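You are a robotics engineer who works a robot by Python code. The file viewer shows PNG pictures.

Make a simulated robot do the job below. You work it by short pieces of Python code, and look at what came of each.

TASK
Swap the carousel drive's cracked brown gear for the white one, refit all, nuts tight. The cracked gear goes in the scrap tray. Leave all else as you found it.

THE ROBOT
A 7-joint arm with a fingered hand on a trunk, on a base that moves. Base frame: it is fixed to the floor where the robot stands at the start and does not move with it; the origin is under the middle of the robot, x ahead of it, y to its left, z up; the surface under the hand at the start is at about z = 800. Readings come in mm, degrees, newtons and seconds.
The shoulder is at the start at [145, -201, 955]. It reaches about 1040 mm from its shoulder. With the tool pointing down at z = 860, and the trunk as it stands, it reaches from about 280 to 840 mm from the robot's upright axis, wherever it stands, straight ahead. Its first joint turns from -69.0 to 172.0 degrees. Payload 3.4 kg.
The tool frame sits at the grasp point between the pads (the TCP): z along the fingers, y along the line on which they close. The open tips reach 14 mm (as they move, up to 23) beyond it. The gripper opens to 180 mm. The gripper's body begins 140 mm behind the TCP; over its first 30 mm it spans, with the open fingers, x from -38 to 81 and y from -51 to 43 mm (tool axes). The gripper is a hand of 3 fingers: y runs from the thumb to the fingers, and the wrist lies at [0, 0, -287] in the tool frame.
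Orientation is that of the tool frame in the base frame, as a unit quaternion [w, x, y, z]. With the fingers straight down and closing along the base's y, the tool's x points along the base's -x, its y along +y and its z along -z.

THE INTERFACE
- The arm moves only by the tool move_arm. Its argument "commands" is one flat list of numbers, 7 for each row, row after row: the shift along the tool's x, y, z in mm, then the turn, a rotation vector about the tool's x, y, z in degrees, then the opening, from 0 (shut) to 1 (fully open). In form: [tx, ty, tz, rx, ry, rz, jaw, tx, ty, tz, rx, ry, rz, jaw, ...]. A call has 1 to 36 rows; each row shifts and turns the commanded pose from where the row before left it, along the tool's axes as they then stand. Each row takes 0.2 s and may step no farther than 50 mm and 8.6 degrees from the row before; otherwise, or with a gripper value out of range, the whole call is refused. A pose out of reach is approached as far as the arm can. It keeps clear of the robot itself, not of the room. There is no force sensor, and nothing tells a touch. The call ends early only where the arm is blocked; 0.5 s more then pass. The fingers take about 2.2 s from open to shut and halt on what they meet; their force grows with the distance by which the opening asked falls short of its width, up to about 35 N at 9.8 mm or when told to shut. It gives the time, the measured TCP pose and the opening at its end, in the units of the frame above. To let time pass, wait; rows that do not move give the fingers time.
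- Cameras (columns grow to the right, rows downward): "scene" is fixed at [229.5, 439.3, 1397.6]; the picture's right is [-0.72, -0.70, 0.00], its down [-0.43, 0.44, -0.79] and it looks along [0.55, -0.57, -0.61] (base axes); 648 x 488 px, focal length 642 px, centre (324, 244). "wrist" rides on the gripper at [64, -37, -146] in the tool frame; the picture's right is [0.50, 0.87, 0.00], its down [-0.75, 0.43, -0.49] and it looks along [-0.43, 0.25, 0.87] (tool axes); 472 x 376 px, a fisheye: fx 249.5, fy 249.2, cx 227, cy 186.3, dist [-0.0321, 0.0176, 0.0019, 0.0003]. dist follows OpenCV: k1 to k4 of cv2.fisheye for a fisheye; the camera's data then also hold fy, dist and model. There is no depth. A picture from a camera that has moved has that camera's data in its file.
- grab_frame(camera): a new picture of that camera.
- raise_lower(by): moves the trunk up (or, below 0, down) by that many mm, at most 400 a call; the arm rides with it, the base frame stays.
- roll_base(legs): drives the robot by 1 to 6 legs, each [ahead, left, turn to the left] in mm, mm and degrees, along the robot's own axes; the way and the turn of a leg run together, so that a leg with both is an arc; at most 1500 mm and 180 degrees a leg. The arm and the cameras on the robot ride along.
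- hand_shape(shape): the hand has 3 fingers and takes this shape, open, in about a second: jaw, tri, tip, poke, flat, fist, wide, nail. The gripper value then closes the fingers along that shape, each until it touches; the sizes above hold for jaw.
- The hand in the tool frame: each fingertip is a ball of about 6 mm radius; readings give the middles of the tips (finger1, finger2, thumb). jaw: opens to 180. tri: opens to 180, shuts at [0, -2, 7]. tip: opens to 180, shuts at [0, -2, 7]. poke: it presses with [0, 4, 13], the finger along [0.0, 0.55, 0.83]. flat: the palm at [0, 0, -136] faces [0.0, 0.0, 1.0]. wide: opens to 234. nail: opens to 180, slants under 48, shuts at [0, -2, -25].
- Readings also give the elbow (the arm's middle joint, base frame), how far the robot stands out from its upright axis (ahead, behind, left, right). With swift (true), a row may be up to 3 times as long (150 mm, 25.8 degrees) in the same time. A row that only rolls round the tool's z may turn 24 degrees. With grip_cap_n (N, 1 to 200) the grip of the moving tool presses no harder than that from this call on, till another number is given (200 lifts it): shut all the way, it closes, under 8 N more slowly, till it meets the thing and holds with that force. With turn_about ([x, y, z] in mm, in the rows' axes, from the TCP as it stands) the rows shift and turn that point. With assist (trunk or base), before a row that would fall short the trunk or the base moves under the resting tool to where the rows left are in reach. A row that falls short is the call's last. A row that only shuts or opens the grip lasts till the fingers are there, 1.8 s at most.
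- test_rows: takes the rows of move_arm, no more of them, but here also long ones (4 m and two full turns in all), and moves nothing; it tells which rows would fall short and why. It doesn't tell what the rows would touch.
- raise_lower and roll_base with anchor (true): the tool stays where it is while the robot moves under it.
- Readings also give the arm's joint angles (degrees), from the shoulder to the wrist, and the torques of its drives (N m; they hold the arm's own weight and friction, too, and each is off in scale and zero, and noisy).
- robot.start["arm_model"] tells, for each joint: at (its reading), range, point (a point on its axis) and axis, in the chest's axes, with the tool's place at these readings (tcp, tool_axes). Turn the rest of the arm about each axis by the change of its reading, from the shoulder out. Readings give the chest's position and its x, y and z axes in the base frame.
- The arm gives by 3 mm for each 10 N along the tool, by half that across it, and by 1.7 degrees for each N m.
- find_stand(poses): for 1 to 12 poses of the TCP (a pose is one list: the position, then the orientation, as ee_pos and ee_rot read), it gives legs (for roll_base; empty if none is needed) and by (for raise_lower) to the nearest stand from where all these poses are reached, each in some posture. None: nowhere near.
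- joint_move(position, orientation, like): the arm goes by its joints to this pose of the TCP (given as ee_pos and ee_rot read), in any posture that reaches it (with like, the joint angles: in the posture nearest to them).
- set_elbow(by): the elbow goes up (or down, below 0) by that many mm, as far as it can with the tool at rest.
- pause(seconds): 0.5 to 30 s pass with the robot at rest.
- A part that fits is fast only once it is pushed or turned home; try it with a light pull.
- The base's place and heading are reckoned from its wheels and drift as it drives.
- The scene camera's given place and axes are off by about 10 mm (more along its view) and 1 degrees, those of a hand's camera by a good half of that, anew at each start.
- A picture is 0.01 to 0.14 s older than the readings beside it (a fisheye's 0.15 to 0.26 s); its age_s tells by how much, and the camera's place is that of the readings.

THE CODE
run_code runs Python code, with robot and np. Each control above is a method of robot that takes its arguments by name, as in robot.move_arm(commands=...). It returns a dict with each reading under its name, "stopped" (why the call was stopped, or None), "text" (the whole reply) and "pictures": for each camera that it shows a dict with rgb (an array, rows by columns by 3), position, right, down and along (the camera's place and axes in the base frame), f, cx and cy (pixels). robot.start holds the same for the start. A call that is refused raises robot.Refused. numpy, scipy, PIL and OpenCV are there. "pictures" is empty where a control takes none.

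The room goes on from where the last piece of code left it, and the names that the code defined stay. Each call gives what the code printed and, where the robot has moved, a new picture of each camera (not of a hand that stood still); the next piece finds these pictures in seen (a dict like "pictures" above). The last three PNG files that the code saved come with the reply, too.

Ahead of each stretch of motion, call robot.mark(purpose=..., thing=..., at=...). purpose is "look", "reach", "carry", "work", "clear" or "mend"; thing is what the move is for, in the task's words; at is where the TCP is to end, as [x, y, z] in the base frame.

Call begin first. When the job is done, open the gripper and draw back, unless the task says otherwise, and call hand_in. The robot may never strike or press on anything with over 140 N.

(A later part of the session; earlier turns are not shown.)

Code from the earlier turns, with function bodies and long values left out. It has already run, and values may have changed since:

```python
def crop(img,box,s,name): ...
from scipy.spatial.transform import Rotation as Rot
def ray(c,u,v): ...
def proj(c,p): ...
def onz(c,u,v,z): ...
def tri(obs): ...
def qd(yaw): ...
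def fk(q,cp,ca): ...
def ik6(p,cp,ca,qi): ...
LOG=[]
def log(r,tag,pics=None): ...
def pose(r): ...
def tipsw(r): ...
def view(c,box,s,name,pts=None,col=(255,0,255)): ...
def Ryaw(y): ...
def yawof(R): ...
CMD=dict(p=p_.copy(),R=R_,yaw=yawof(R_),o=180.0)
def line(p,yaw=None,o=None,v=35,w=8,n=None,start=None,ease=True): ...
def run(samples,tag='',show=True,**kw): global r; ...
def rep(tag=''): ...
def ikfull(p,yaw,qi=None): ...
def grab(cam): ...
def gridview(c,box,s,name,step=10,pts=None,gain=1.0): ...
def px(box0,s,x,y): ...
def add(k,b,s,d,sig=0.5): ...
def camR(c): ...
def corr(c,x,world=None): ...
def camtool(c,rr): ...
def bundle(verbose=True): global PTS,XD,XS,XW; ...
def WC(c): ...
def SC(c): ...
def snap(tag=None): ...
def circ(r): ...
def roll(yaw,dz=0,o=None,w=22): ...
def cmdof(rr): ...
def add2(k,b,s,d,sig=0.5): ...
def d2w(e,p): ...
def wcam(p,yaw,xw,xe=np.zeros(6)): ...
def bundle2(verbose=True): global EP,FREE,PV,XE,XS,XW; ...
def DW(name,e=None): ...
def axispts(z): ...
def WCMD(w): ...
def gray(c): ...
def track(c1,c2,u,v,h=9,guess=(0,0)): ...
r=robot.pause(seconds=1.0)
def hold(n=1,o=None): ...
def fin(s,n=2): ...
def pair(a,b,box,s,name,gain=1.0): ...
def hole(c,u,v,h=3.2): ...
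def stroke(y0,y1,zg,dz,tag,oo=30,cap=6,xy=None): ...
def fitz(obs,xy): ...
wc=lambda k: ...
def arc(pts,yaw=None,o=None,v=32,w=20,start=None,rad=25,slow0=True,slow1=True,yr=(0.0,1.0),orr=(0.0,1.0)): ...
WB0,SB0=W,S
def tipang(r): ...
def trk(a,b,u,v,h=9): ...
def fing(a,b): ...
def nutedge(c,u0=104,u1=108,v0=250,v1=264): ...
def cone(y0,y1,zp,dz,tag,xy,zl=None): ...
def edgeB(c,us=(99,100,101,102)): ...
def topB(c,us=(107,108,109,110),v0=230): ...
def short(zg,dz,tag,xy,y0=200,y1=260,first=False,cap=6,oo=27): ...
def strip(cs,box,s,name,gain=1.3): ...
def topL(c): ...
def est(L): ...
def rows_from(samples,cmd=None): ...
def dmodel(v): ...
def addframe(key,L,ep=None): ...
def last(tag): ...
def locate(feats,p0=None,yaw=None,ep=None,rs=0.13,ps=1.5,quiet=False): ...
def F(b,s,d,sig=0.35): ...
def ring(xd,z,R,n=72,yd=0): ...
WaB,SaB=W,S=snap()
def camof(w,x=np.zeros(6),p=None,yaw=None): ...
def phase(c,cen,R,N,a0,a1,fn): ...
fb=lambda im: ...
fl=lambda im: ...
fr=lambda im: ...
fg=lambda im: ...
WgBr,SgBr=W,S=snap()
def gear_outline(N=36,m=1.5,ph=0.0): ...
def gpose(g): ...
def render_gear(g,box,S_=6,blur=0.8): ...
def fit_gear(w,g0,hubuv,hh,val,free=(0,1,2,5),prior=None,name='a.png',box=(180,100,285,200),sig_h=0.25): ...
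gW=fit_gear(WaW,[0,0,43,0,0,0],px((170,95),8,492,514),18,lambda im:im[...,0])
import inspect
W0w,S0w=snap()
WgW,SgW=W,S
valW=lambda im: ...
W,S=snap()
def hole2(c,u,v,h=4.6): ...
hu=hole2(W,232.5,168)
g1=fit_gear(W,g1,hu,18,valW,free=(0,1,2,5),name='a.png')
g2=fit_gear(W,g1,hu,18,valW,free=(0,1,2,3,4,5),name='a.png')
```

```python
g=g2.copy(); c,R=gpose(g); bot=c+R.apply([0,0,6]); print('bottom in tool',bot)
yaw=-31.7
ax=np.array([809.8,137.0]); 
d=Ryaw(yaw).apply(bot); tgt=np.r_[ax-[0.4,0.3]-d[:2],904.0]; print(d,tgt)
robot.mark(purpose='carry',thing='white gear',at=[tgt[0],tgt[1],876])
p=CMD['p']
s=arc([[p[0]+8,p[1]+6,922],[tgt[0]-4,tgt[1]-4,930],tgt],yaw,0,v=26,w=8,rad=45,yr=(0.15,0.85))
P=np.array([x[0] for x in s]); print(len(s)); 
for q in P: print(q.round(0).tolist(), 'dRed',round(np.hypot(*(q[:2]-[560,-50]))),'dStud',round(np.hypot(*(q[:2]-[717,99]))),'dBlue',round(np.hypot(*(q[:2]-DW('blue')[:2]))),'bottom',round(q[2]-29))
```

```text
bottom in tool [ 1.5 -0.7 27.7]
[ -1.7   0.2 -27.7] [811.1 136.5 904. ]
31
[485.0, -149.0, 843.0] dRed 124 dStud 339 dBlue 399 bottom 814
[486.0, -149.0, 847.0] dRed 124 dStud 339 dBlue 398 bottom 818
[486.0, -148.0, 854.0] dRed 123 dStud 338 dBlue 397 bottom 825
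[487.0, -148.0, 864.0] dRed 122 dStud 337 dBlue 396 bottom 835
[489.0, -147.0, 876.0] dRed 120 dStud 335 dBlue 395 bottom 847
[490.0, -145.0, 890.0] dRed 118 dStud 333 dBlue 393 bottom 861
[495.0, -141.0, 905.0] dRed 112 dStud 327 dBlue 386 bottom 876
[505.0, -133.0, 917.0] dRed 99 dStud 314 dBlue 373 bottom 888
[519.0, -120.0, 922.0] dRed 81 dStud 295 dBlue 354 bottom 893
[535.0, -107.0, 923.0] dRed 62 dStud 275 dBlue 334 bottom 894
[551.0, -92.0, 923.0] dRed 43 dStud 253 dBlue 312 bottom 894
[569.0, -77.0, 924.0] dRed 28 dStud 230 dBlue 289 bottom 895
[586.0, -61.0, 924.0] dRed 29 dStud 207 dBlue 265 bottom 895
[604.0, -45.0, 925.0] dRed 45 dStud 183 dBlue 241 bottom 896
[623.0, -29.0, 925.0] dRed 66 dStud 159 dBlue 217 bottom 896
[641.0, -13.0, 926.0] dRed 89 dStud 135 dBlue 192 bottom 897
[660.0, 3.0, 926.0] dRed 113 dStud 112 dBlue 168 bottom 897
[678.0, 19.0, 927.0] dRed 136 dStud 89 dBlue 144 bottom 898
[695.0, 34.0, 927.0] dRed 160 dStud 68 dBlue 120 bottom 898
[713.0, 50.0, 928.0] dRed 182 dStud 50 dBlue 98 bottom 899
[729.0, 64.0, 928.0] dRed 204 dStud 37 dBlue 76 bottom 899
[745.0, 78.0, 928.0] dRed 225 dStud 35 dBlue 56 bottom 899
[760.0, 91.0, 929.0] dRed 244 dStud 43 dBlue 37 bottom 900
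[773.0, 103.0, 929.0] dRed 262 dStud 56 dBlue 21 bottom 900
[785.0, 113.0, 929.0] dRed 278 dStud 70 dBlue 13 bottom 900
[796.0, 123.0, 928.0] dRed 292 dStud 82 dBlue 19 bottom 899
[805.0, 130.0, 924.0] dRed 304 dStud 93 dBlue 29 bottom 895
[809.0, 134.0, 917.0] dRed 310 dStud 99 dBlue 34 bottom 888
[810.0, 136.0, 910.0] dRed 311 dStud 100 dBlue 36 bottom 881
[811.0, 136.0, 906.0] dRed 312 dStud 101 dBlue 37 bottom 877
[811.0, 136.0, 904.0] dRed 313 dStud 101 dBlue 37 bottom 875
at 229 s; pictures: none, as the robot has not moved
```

```python
run(fin(s,2),'aboveAxW')
W,S=snap(); WaA,SaA=W,S
print(circ(r), r['opening'], est(LOG[-1]))
hu=hole2(W,233,168); print(hu)
g2=fit_gear(W,g2,hu,18,valW,free=(0,1,2,3,4,5),name='a.png')
gridview(WCMD(W),(130,60,340,260),5,'b.png',pts=np.array([DW(k) for k in ('sA','sB','bnp','bnm','bfp','bfm')]))
Lb=last('liftBr2')
pair(Lb['S'],S,(110,215,210,305),7,'c.png')
```

```text
aboveAxW t=235.5 pos=[807.6 137.2 903.1] err=[-3.5  0.8 -0.9] yaw=-31.8/-31.7 tilt=[0.0, 0.0] open=6.6 j=[108.0, 26.9, -85.1, 65.7, -88.1, 99.7, 160.8]
   tq=[27.88, -0.32, 9.29, -0.32, 0.89, -0.02, 0.03] tips=[[8.7, 6.4, 7.1], [-9.3, 5.7, 6.8], [-0.1, -8.5, 7.6]]
(array([-0.1,  1.6, 10.1]), array([0.9, 1.3, 0. ])) 6.6 [[807.6 137.2 903.1]
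 [810.1 137.7 901.9]]
[233.5 168.4]
gear [1.42, -0.37, 21.69, 2.9, 0.45, 2.47] rms 0.122 hub res [-0.01, -0.47]
at 236 s; pictures: scene, wrist, a.png, b.png, c.png
```

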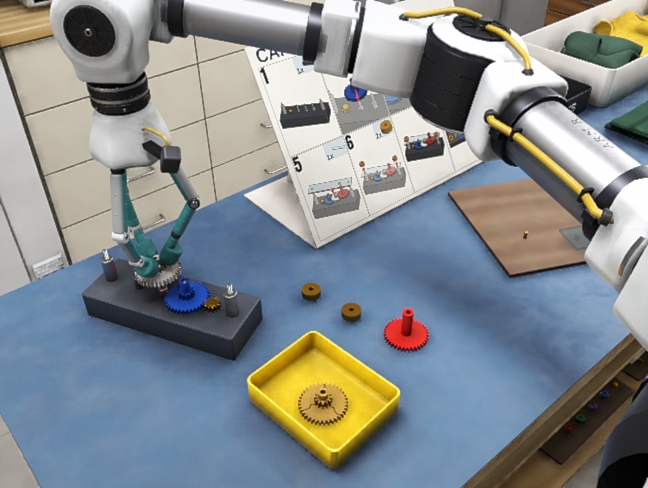

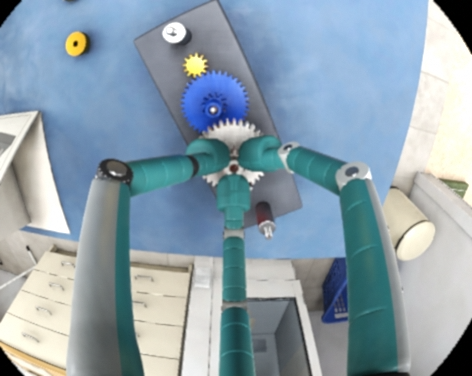

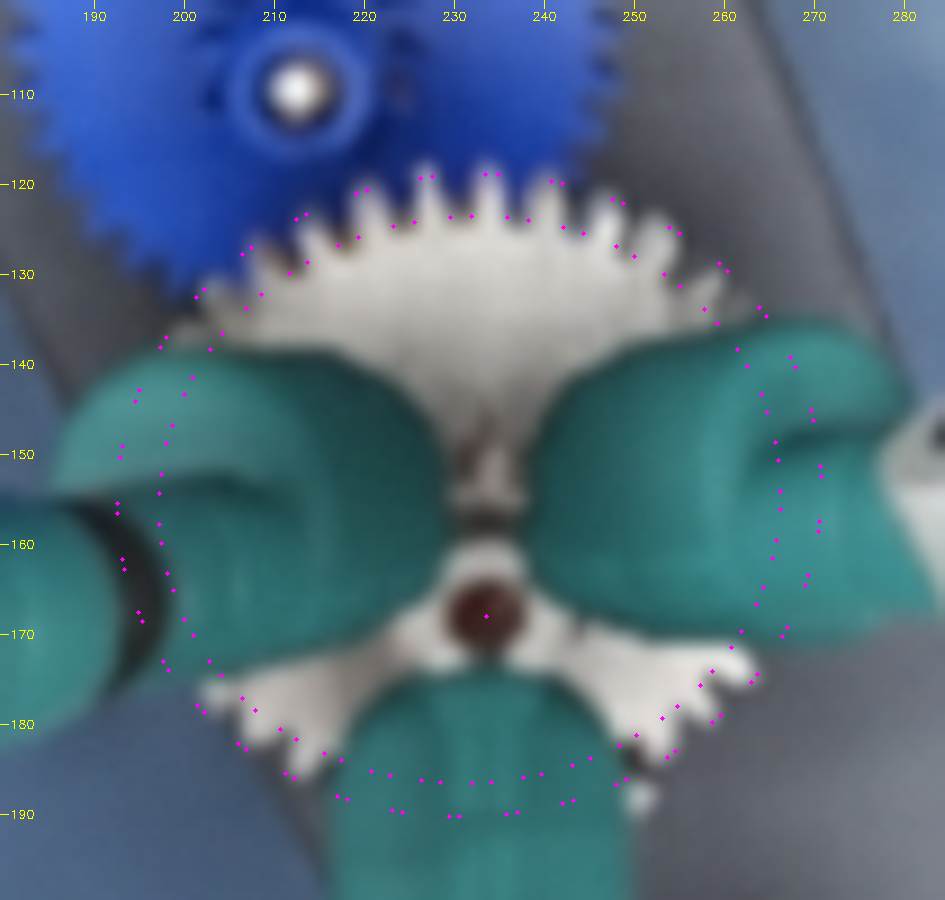

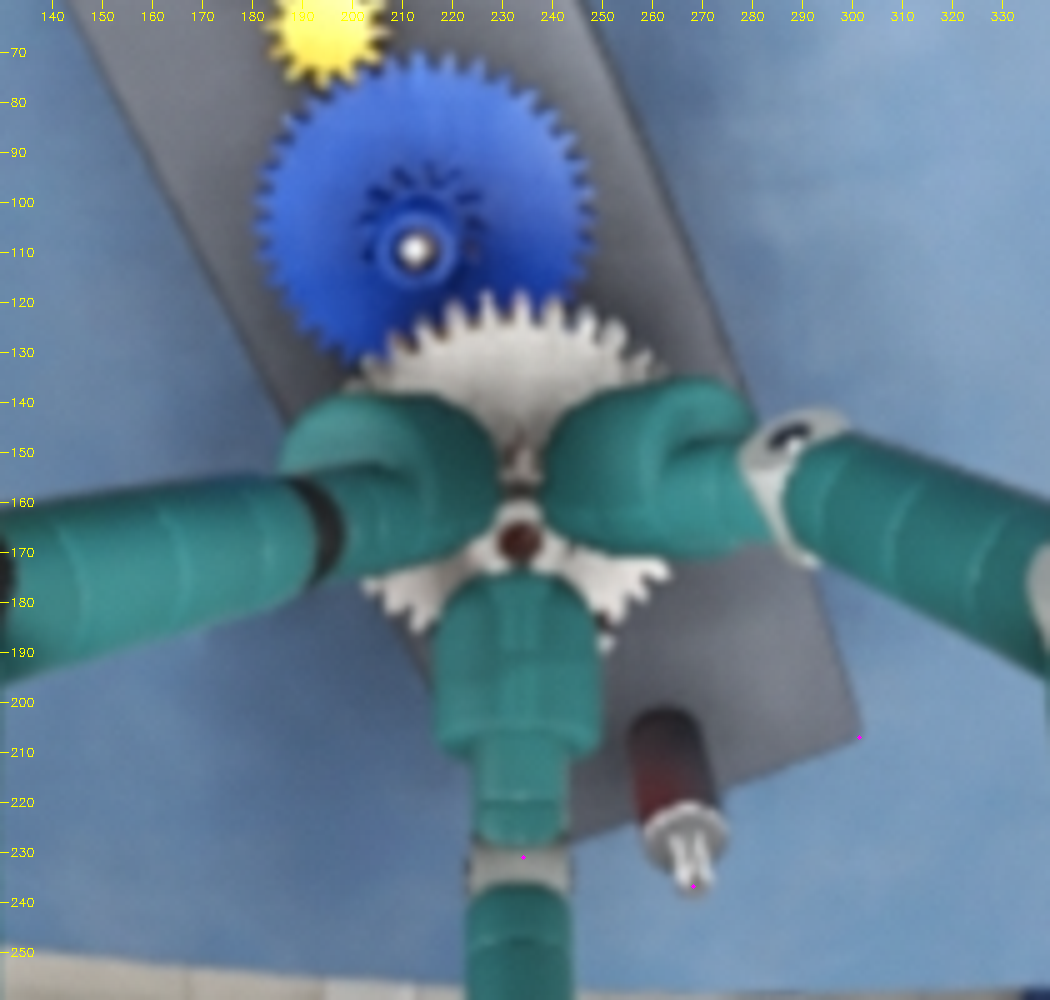

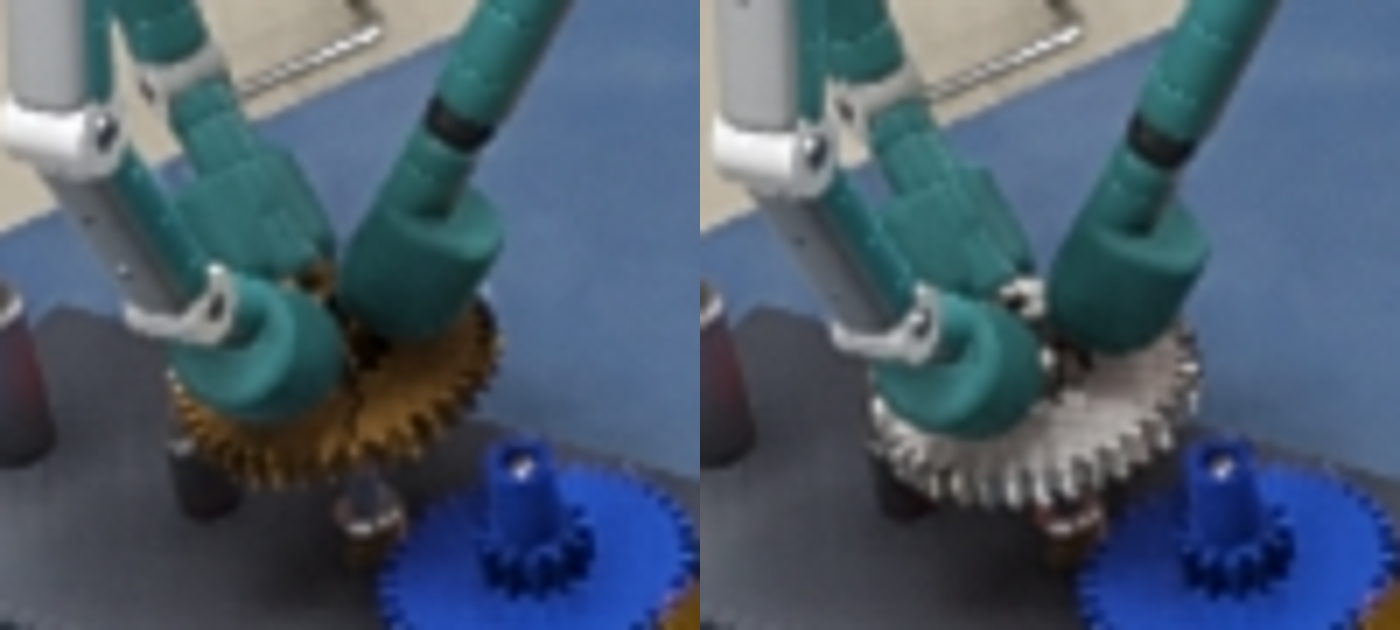

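```python
LaB=last('aboveBr'); LgB=last('gripBr')
def wc(L,w): 
    d=wcam(L['cmd']['p'],L['cmd']['yaw'],XW); d['rgb']=w['rgb']; return d
names=['sA','sB','bnp','bnm','bfp','bfm']
PTS=np.array([DW(k) for k in names]+[DW([64,0,868]),DW([100,0,868]),DW([136,0,868])])
gridview(wc(LaB,WaB),(120,0,320,260),4.5,'a.png',pts=PTS)
gridview(WCMD(WaA),(120,0,320,260),4.5,'b.png',pts=PTS)
gridview(wc(LgB,WgBr),(120,0,320,280),4.5,'c.png',pts=PTS)
print(proj(wc(LaB,WaB),PTS).round(1)); print(proj(WCMD(WaA),PTS).round(1))
print({k:DW(k).round(1).tolist() for k in ('blue','brown','red')})
```

```text
[[163.3  32.2]
 [270.4 242.4]
 [211.7  -2.2]
 [127.7  43.1]
 [304.2 210.2]
 [236.1 235.9]
 [210.  112.6]
 [231.3 154.8]
 [249.7 192.2]]
[[169.6  29.6]
 [268.1 236.7]
 [216.3  -2. ]
 [133.2  39.5]
 [301.4 206.9]
 [234.2 231. ]
 [212.2 108.5]
 [231.7 149.9]
 [248.7 187. ]]
{'blue': [776.5, 123.4, 870.3], 'brown': [809.8, 136.9, 870.3], 'red': [843.2, 150.5, 897.9]}
at 236 s; pictures: a.png, b.png, c.png
```

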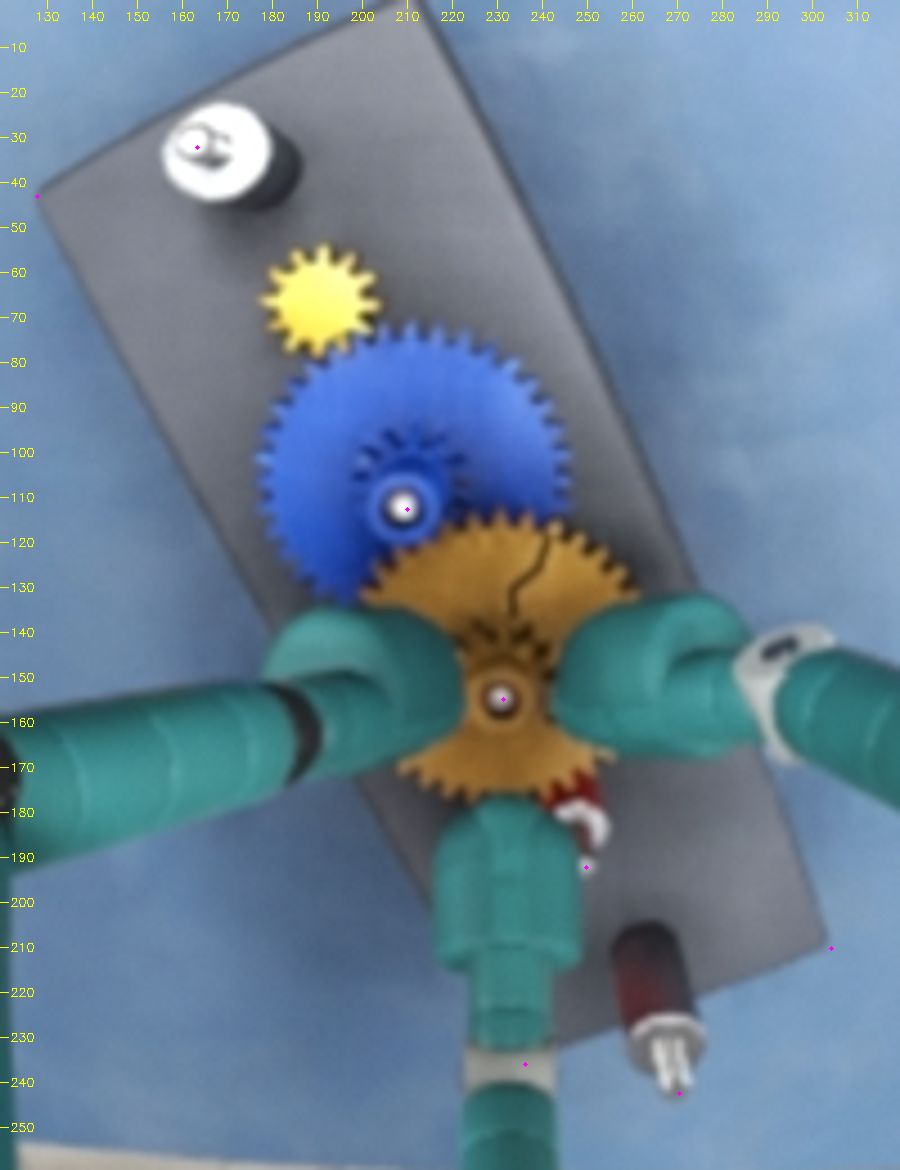

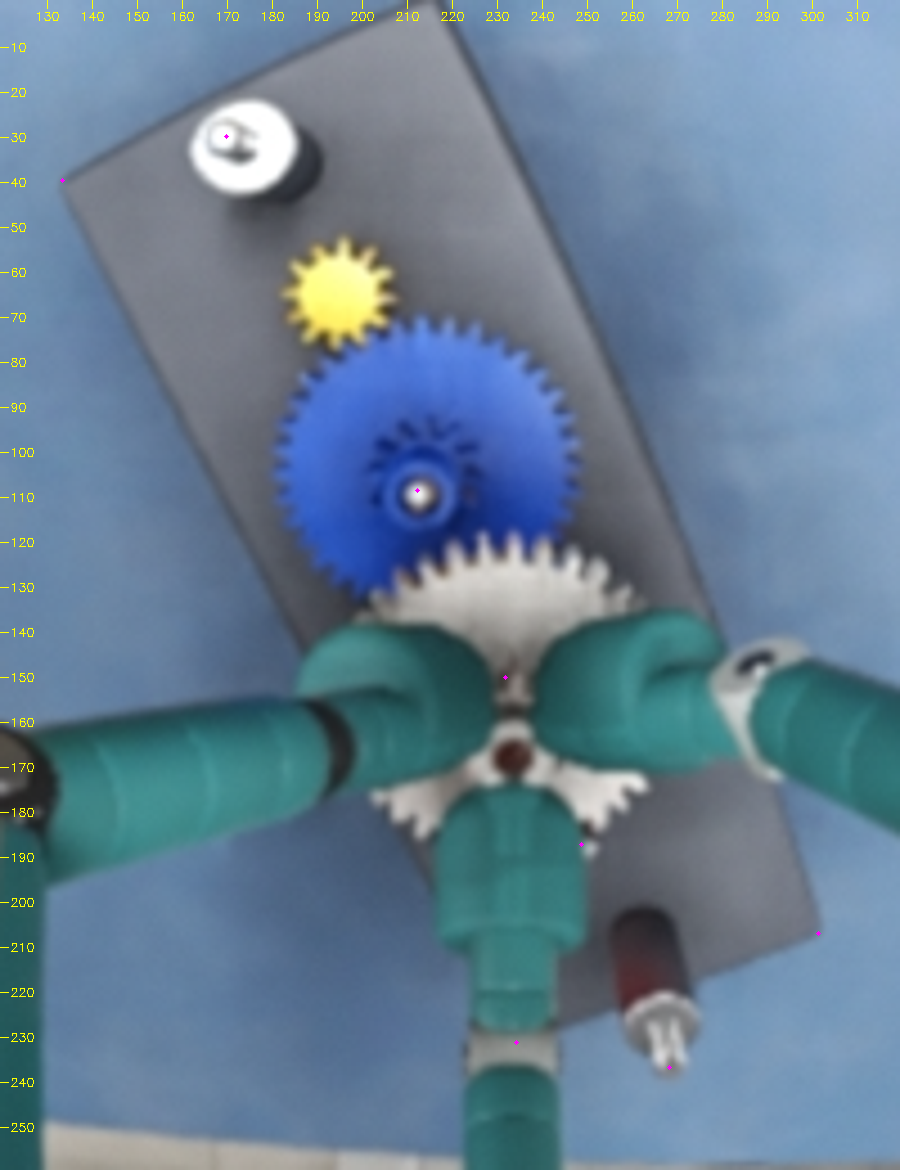

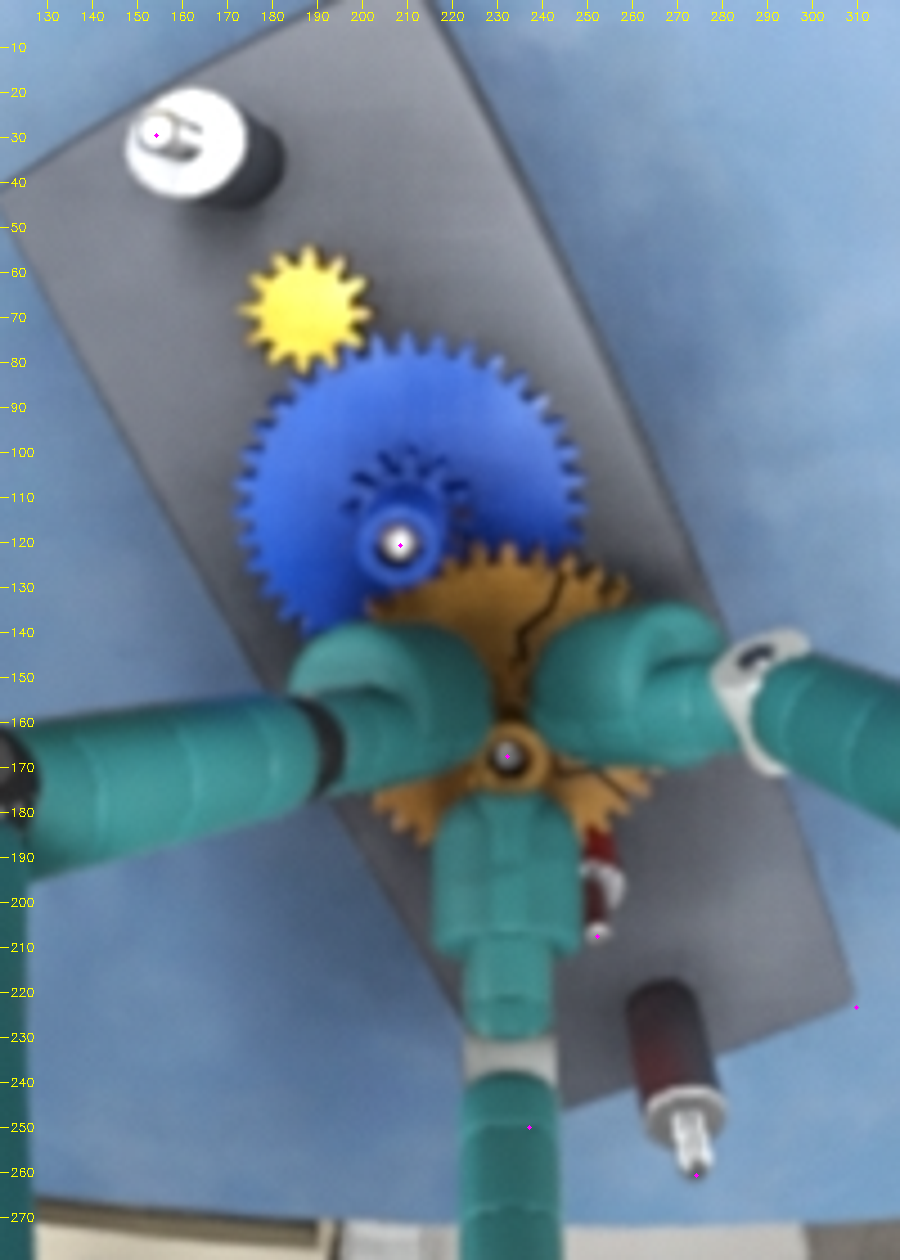

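```python
b0=(120,0)
fA=F(b0,4.5,{'sA':(194,142),'sB':(677,1088),(64,0,868):(403,507),(100,0,868):(501,698),(136,0,868):(586,866),'bnm':(36,190),'bfp':(827,940)})
xA=locate(fA,LaB['cmd']['p'],LaB['cmd']['yaw'])
fN=F(b0,4.5,{'sA':(224,138),'sB':(669,1067),(64,0,868):(418,494),'bnm':(61,184),'bfp':(820,934)}); fN[(136,0,868)]=(250.0,188.0,0.8)
xN=locate(fN)
camN=wcam(CMD['p'],CMD['yaw'],XW,xN); camA=wcam(LaB['cmd']['p'],LaB['cmd']['yaw'],XW,xA)
axw=onz(camA,np.array(fA[(100,0,868)][:2]),868); print('axle',axw)
def tool2w(v,x): return CMD['p']+x[:3]+(Rot.from_rotvec(np.radians(x[3:]))*Ryaw(CMD['yaw'])).apply(v)
for gg in (g2,fit_gear(WaA,np.r_[g2[:2],22.5,g2[3:]],hu,18,valW,free=(0,1,3,4,5),name='d.png')):
    c,R=gpose(gg); print('bottom',tool2w(c+R.apply([0,0,6]),xN).round(2),'top',tool2w(c+R.apply([0,0,-18]),xN).round(2))
print('blue phase then/now')
for cam,w in ((camA,WaB),(camN,WaA)):
    cam['rgb']=w['rgb']; print(phase(cam,DW([64,0,844.5]),27.3,36,100,160,lambda im:im[...,2]-im[...,0]),phase(cam,DW([64,0,844.5]),27.3,36,240,300,lambda im:im[...,2]-im[...,0]))
print('azimuth',(180+CMD['yaw']+xN[5]-g2[5])%10)
np.set_printoptions(precision=2,suppress=True)
```

```text
locate off [0.57, 0.33, 0.08, 0.04, -0.14, 0.08] res [0.2, 0.2, -0.0, 0.5, 0.4, -0.4, -0.1, -0.6, -0.6, -0.5, -0.3, 0.5, 0.4, 1.2]
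locate off [-0.42, -0.09, -0.01, -0.0, -0.01, -0.17] res [0.1, 0.2, 0.2, 0.4, -0.2, -0.2, 0.0, -0.2, -0.1, -0.0, -1.1, -0.6]
Traceback (most recent call last):
  File "code90", line 7, in <module>
    axw=onz(camA,np.array(fA[(100,0,868)][:2]),868); print('axle',axw)
TypeError: onz() missing 1 required positional argument: 'z'
at 236 s; pictures: none, as the robot has not moved
```

```python
np.set_printoptions(precision=2,suppress=True)
axw=onz(camA,*fA[(100,0,868)][:2],868); print('axle',axw)
def tool2w(v,x): return CMD['p']+x[:3]+(Rot.from_rotvec(np.radians(x[3:]))*Ryaw(CMD['yaw'])).apply(v)
for gg in (g2,fit_gear(WaA,np.r_[g2[:2],22.5,g2[3:]],hu,18,valW,free=(0,1,3,4,5),name='d.png')):
    c,R=gpose(gg); print('bottom',tool2w(c+R.apply([0,0,6]),xN).round(2),'top',tool2w(c+R.apply([0,0,-18]),xN).round(2))
print('blue phase then/now')
for cam,w in ((camA,WaB),(camN,WaA)):
    cam['rgb']=w['rgb']; print(phase(cam,DW([64,0,844.5]),27.3,36,100,160,lambda im:im[...,2]-im[...,0]),phase(cam,DW([64,0,844.5]),27.3,36,240,300,lambda im:im[...,2]-im[...,0]))
print('azimuth',(180+CMD['yaw']+xN[5]-g2[5])%10)
gridview(SC(S0w),(90,235,210,305),10,'a.png',pts=np.array([DW([100,0,868]),DW([136,0,868]),DW([100,0,846.3]),DW([136,0,854])]))
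```

```text
axle [810.31 136.99 868.  ]
gear [1.14, -0.18, 22.5, 2.56, 0.68, 2.41] rms 0.122 hub res [-0.19, -0.5]
bottom [809.04 136.52 876.3 ] top [809.84 137.45 900.27]
bottom [809.38 136.58 875.49] top [810.18 137.34 899.47]
blue phase then/now
(6.75, 8.4) (7.02, 7.9)
(8.52, 7.6) (8.93, 7.6)
azimuth 5.660601975700928
at 236 s; pictures: d.png, a.png
```

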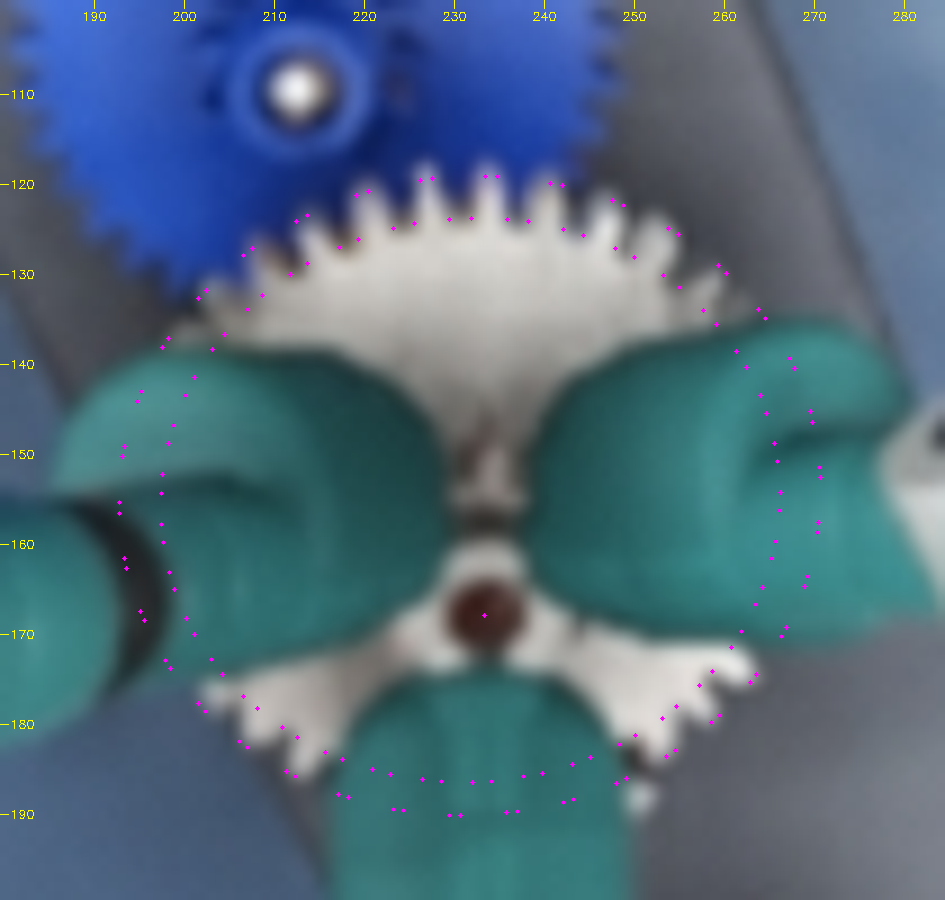

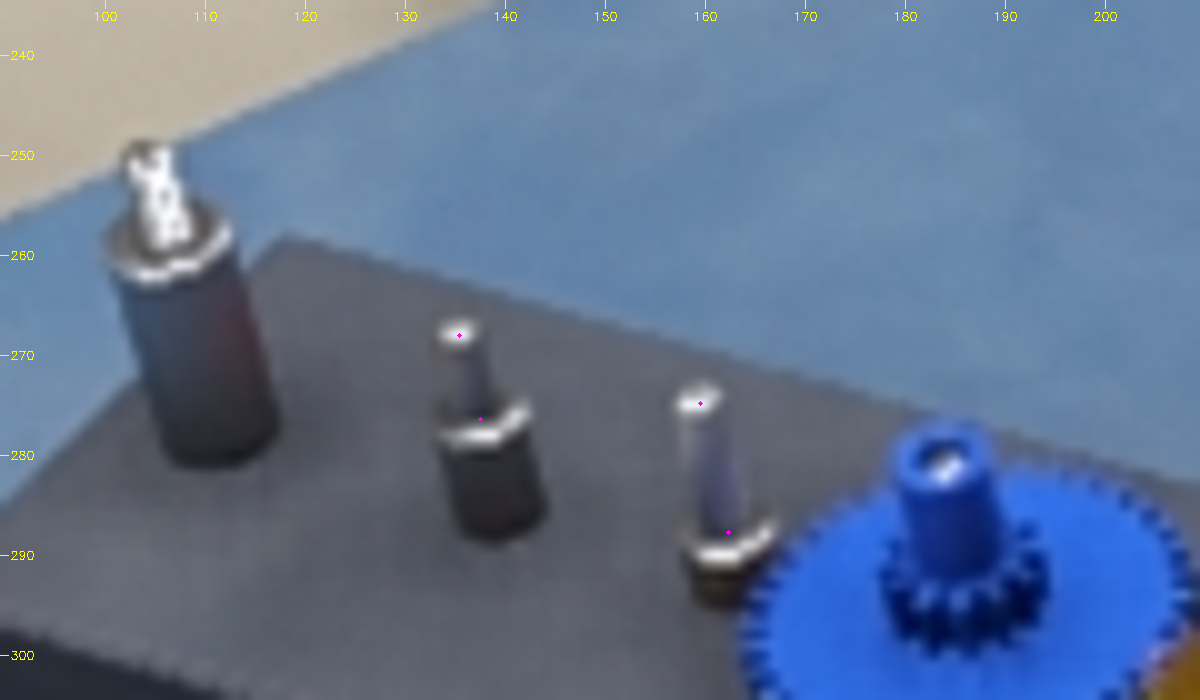

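```python
run(fin(line([811.7,136.9,899.3],-31.1,0,n=3),2),'tipW')
W,S=snap()
def blob(c,u,v,h=3.5):
    g=np.asarray(c['rgb'],float)[...,0]
    for _ in range(5):
        yy,xx=np.mgrid[int(v)-7:int(v)+9,int(u)-7:int(u)+9]; d=np.hypot(xx-u,yy-v); m=np.clip(h+0.5-d,0,1); G=g[yy,xx]; mx=G[d<h].max()
        w=np.clip(G-0.55*mx,0,None)*m; u,v=(w*xx).sum()/w.sum(),(w*yy).sum()/w.sum()
    return np.array([u,v])
def relocate(Wref,fref,camref,W,quiet=False,h=7):
    """carry the features of a reference picture over to W by tracking, then locate"""
    cam=WCMD(W); out={}
    for k,v in fref.items():
        P=DW(k) if isinstance(k,str) else DW(np.array(k)); gs=proj(cam,P)-proj(camref,P)
        d=track(Wref,W,v[0],v[1],h,guess=tuple(gs)); out[k]=(v[0]+d[0],v[1]+d[1],v[2])
    return locate(out,quiet=quiet),out
fN2={k:v for k,v in fN.items() if k!=(136,0,868)}
x,f_=relocate(WaA,fN2,camN,W)
hu=hole2(W,233.5,168.4); print(hu)
g3=fit_gear(W,g2,hu,18,valW,free=(0,1,2,3,4,5),prior={2:(22.3,0.1)},name='a.png')
c,R=gpose(g3); print('bottom',tool2w(c+R.apply([0,0,6]),x),'top',tool2w(c+R.apply([0,0,-18]),x),'az',(180+CMD['yaw']+x[5]-g3[5])%10)
gridview(SC(S),(120,235,210,305),10,'b.png',pts=np.array([DW([100,0,868]),DW([100,0,846.3]),tool2w(c+R.apply([0,0,-18]),x)]))
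```

```text
tipW t=236.6 pos=[809.8 137.4 900.8] err=[-1.88  0.55  1.5 ] yaw=-31.4/-31.1 tilt=[0.0, 0.0] open=6.7 j=[107.7, 26.7, -85.2, 65.5, -88.2, 99.4, 160.2]
   tq=[27.66, -0.3, 9.13, -0.96, 0.83, -0.11, -0.05] tips=[[9.6, 4.8, 6.9], [-9.3, 5.7, 6.8], [-0.1, -8.5, 7.6]]
locate off [-0.4, 0.56, 0.65, 0.01, -0.0, -0.3] res [-0.1, 0.2, 0.4, 0.5, -0.1, -0.1, 0.3, -0.3, -0.5, -0.1]
[233.5  168.14]
gear [1.21, -0.37, 22.31, 2.62, 0.41, 2.34] rms 0.113 hub res [-0.3, -0.44]
bottom [809.88 137.52 871.64] top [810.6  138.36 895.61] az 6.259733782159742
at 237 s; pictures: scene, wrist, a.png, b.png
```

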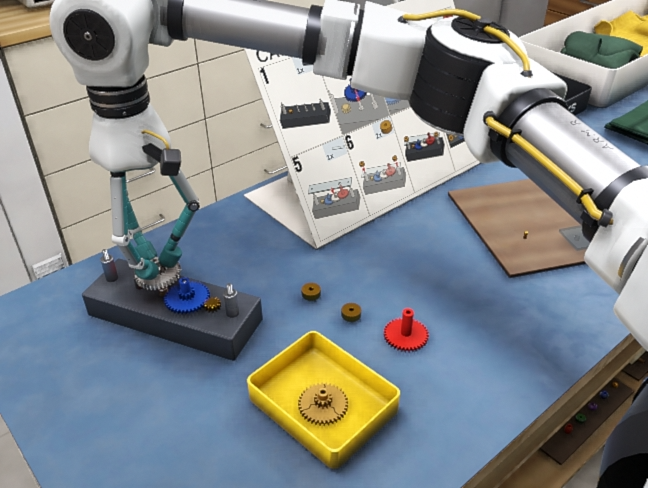

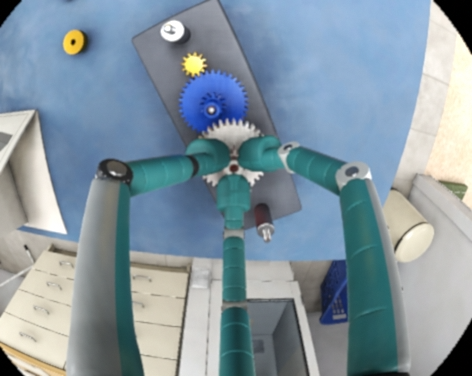

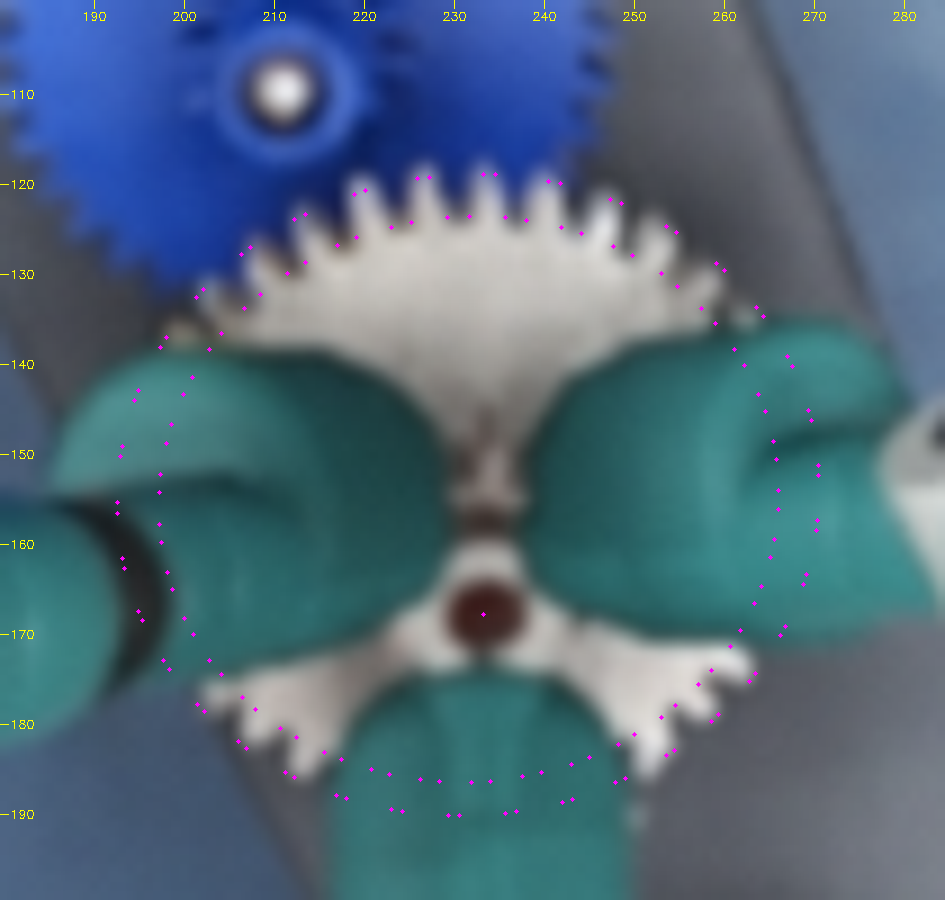

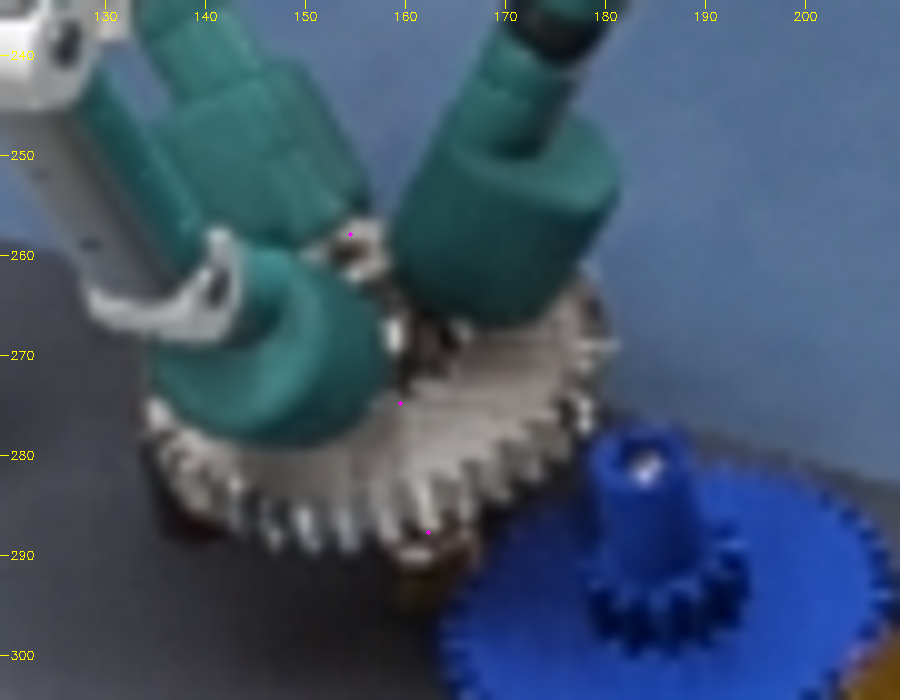

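```python
robot.mark(purpose='work',thing='white gear',at=[810.6,136.3,875.5])
run(fin(line([811.6,136.4,892.5],-31.1,0,n=4,ease=False),2),'inW')
W,S=snap()
x,f_=relocate(WaA,fN2,camN,W)
hu=hole2(W,233.5,168.4); print(hu)
g3=fit_gear(W,g3,hu,18,valW,free=(0,1,2,3,4,5),name='a.png')
c,R=gpose(g3); print('bottom',tool2w(c+R.apply([0,0,6]),x),'top',tool2w(c+R.apply([0,0,-18]),x),'az',(180+CMD['yaw']+x[5]-g3[5])%10)
gridview(SC(S),(120,235,210,305),10,'b.png',pts=np.array([DW([100,0,868]),DW([100,0,846.3]),tool2w(c+R.apply([0,0,-18]),x)]))
print('drive',trk(SB0,S,233,345))
```

```text
inW t=237.9 pos=[810.8 136.2 892. ] err=[-0.85 -0.21 -0.5 ] yaw=-31.4/-31.1 tilt=[-0.14, -0.08] open=6.9 j=[107.1, 26.9, -85.4, 65.7, -88.4, 98.9, 160.2]
   tq=[27.61, 0.57, 9.15, -0.97, 0.29, -0.61, 0.01] tips=[[9.6, 4.8, 6.9], [-8.9, 5.9, 6.9], [-0.1, -8.5, 7.6]]
locate off [-0.86, 0.71, 1.24, -0.01, 0.07, -0.14] res [0.5, 0.6, -0.4, 0.1, -0.0, -0.1, -37.4, -8.2, 1.4, -0.1]
[232.65 167.17]
gear [1.41, -0.76, 23.38, 2.9, 1.57, 3.73] rms 0.125 hub res [-0.01, -0.17]
bottom [808.86 137.02 864.37] top [810.08 137.72 888.33] az 5.027775951336594
drive [0.07, -0.23]
at 238 s; pictures: scene, wrist, a.png, b.png
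```

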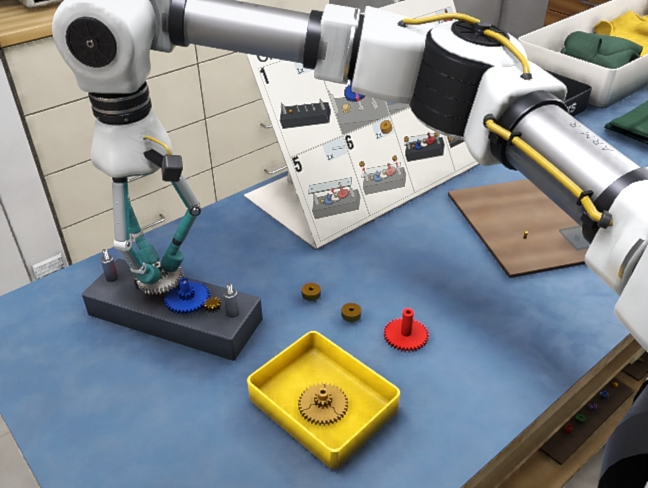

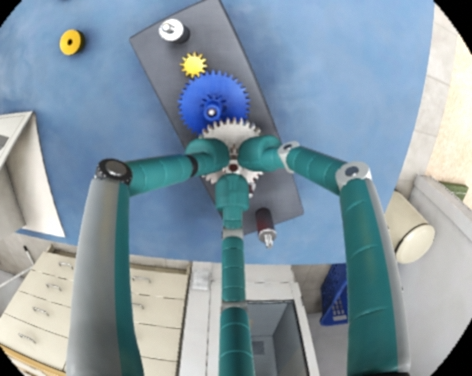

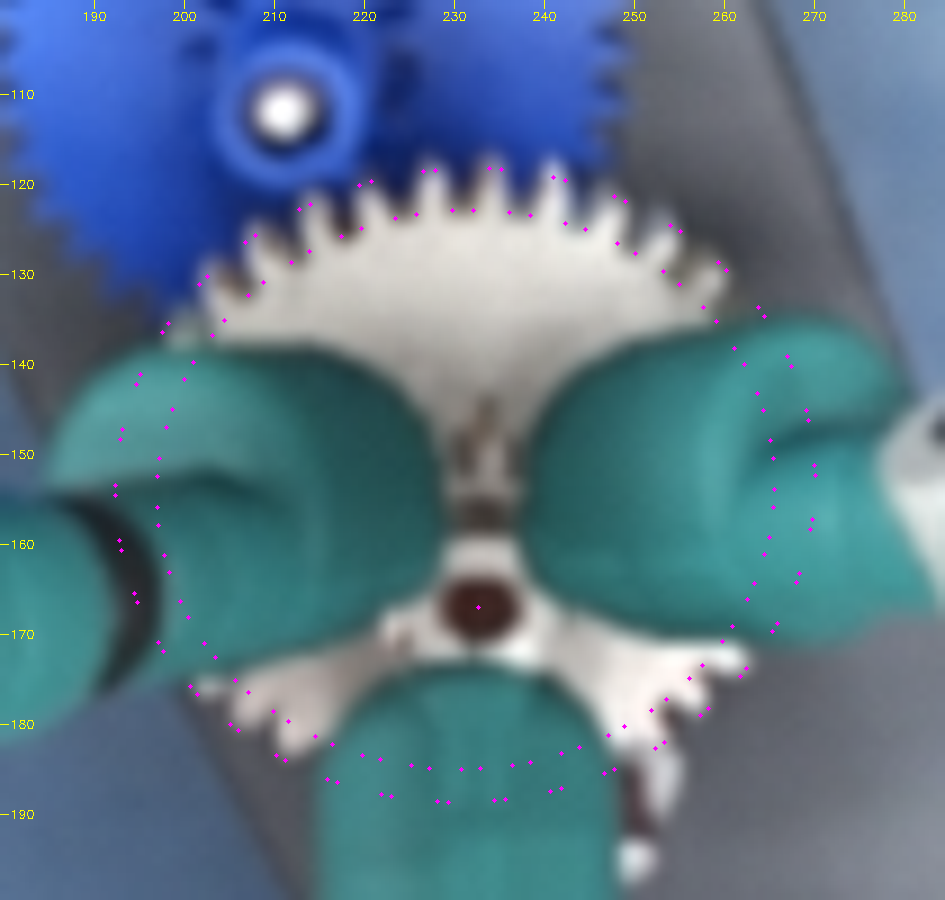

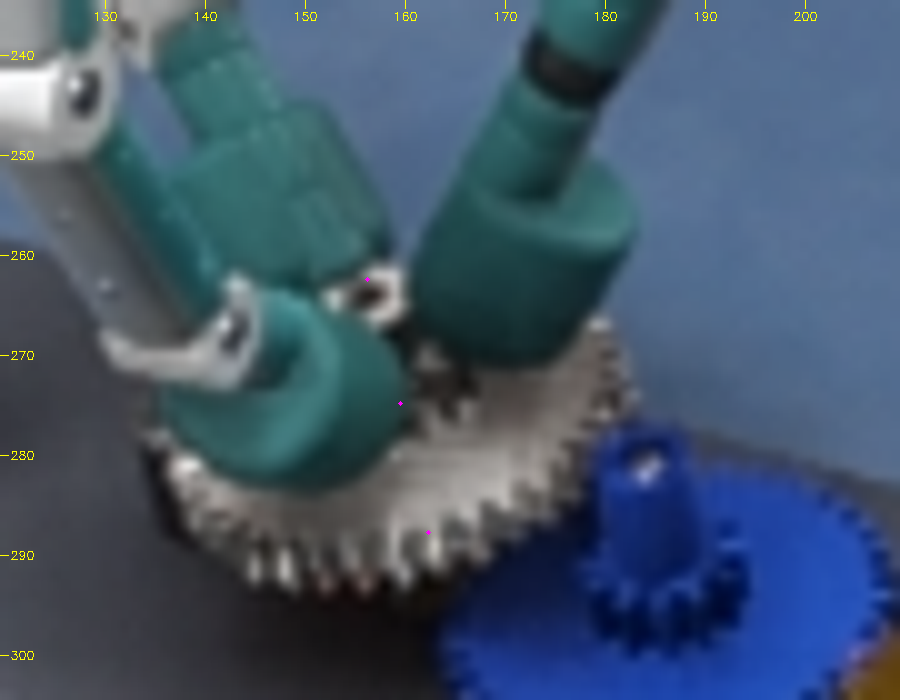

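```python
run(fin(line([810.6,135.9,883.5],-29.9,0,n=4,ease=False),2),'inW2')
W,S=snap()
fN3={k:v for k,v in fN2.items() if k!='bnm'}
x,f_=relocate(WaA,fN3,camN,W)
hu=hole2(W,232.6,167.2); print(hu)
g3=fit_gear(W,g3,hu,18,valW,free=(0,1,2,3,4,5),name='a.png')
c,R=gpose(g3); print('bottom',tool2w(c+R.apply([0,0,6]),x),'top',tool2w(c+R.apply([0,0,-18]),x),'az',(180+CMD['yaw']+x[5]-g3[5])%10)
gridview(SC(S),(120,235,210,305),10,'b.png',pts=np.array([DW([100,0,868]),DW([100,0,846.3]),tool2w(c+R.apply([0,0,-18]),x)]))
print('drive',trk(SB0,S,233,345))
cam=wcam(CMD['p'],CMD['yaw'],XW,x); cam['rgb']=W['rgb']; print(phase(cam,DW([64,0,844.5]),27.3,36,100,160,lambda im:im[...,2]-im[...,0]),phase(cam,DW([64,0,844.5]),27.3,36,240,300,lambda im:im[...,2]-im[...,0]))
pair(WgBr,W,(175,85,275,205),7,'c.png',gain=1.2)
```

```text
inW2 t=239.2 pos=[809.4 136.3 883.4] err=[-1.22  0.45 -0.1 ] yaw=-29.9/-29.9 tilt=[-0.14, -0.08] open=7.1 j=[106.5, 27.2, -85.5, 66.3, -88.7, 98.3, 159.0]
   tq=[27.37, 1.06, 9.12, -0.58, 0.46, -0.01, -0.04] tips=[[8.8, 6.5, 7.2], [-8.7, 6.0, 7.3], [-0.1, -8.5, 7.6]]
locate off [-0.39, 0.37, 0.81, 0.02, -0.02, -0.09] res [0.1, -0.0, -0.1, 0.0, -0.1, -0.0, 0.1, 0.0]
[233.51 166.99]
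gear [1.32, -0.02, 23.33, 2.04, 0.59, 3.5] rms 0.102 hub res [-0.07, 0.11]
bottom [808.93 136.73 854.99] top [809.56 137.34 878.97] az 6.509049867852951
drive [0.07, -0.22]
(8.19, 10.1) (8.95, 9.6)
at 239 s; pictures: scene, wrist, a.png, b.png, c.png
```

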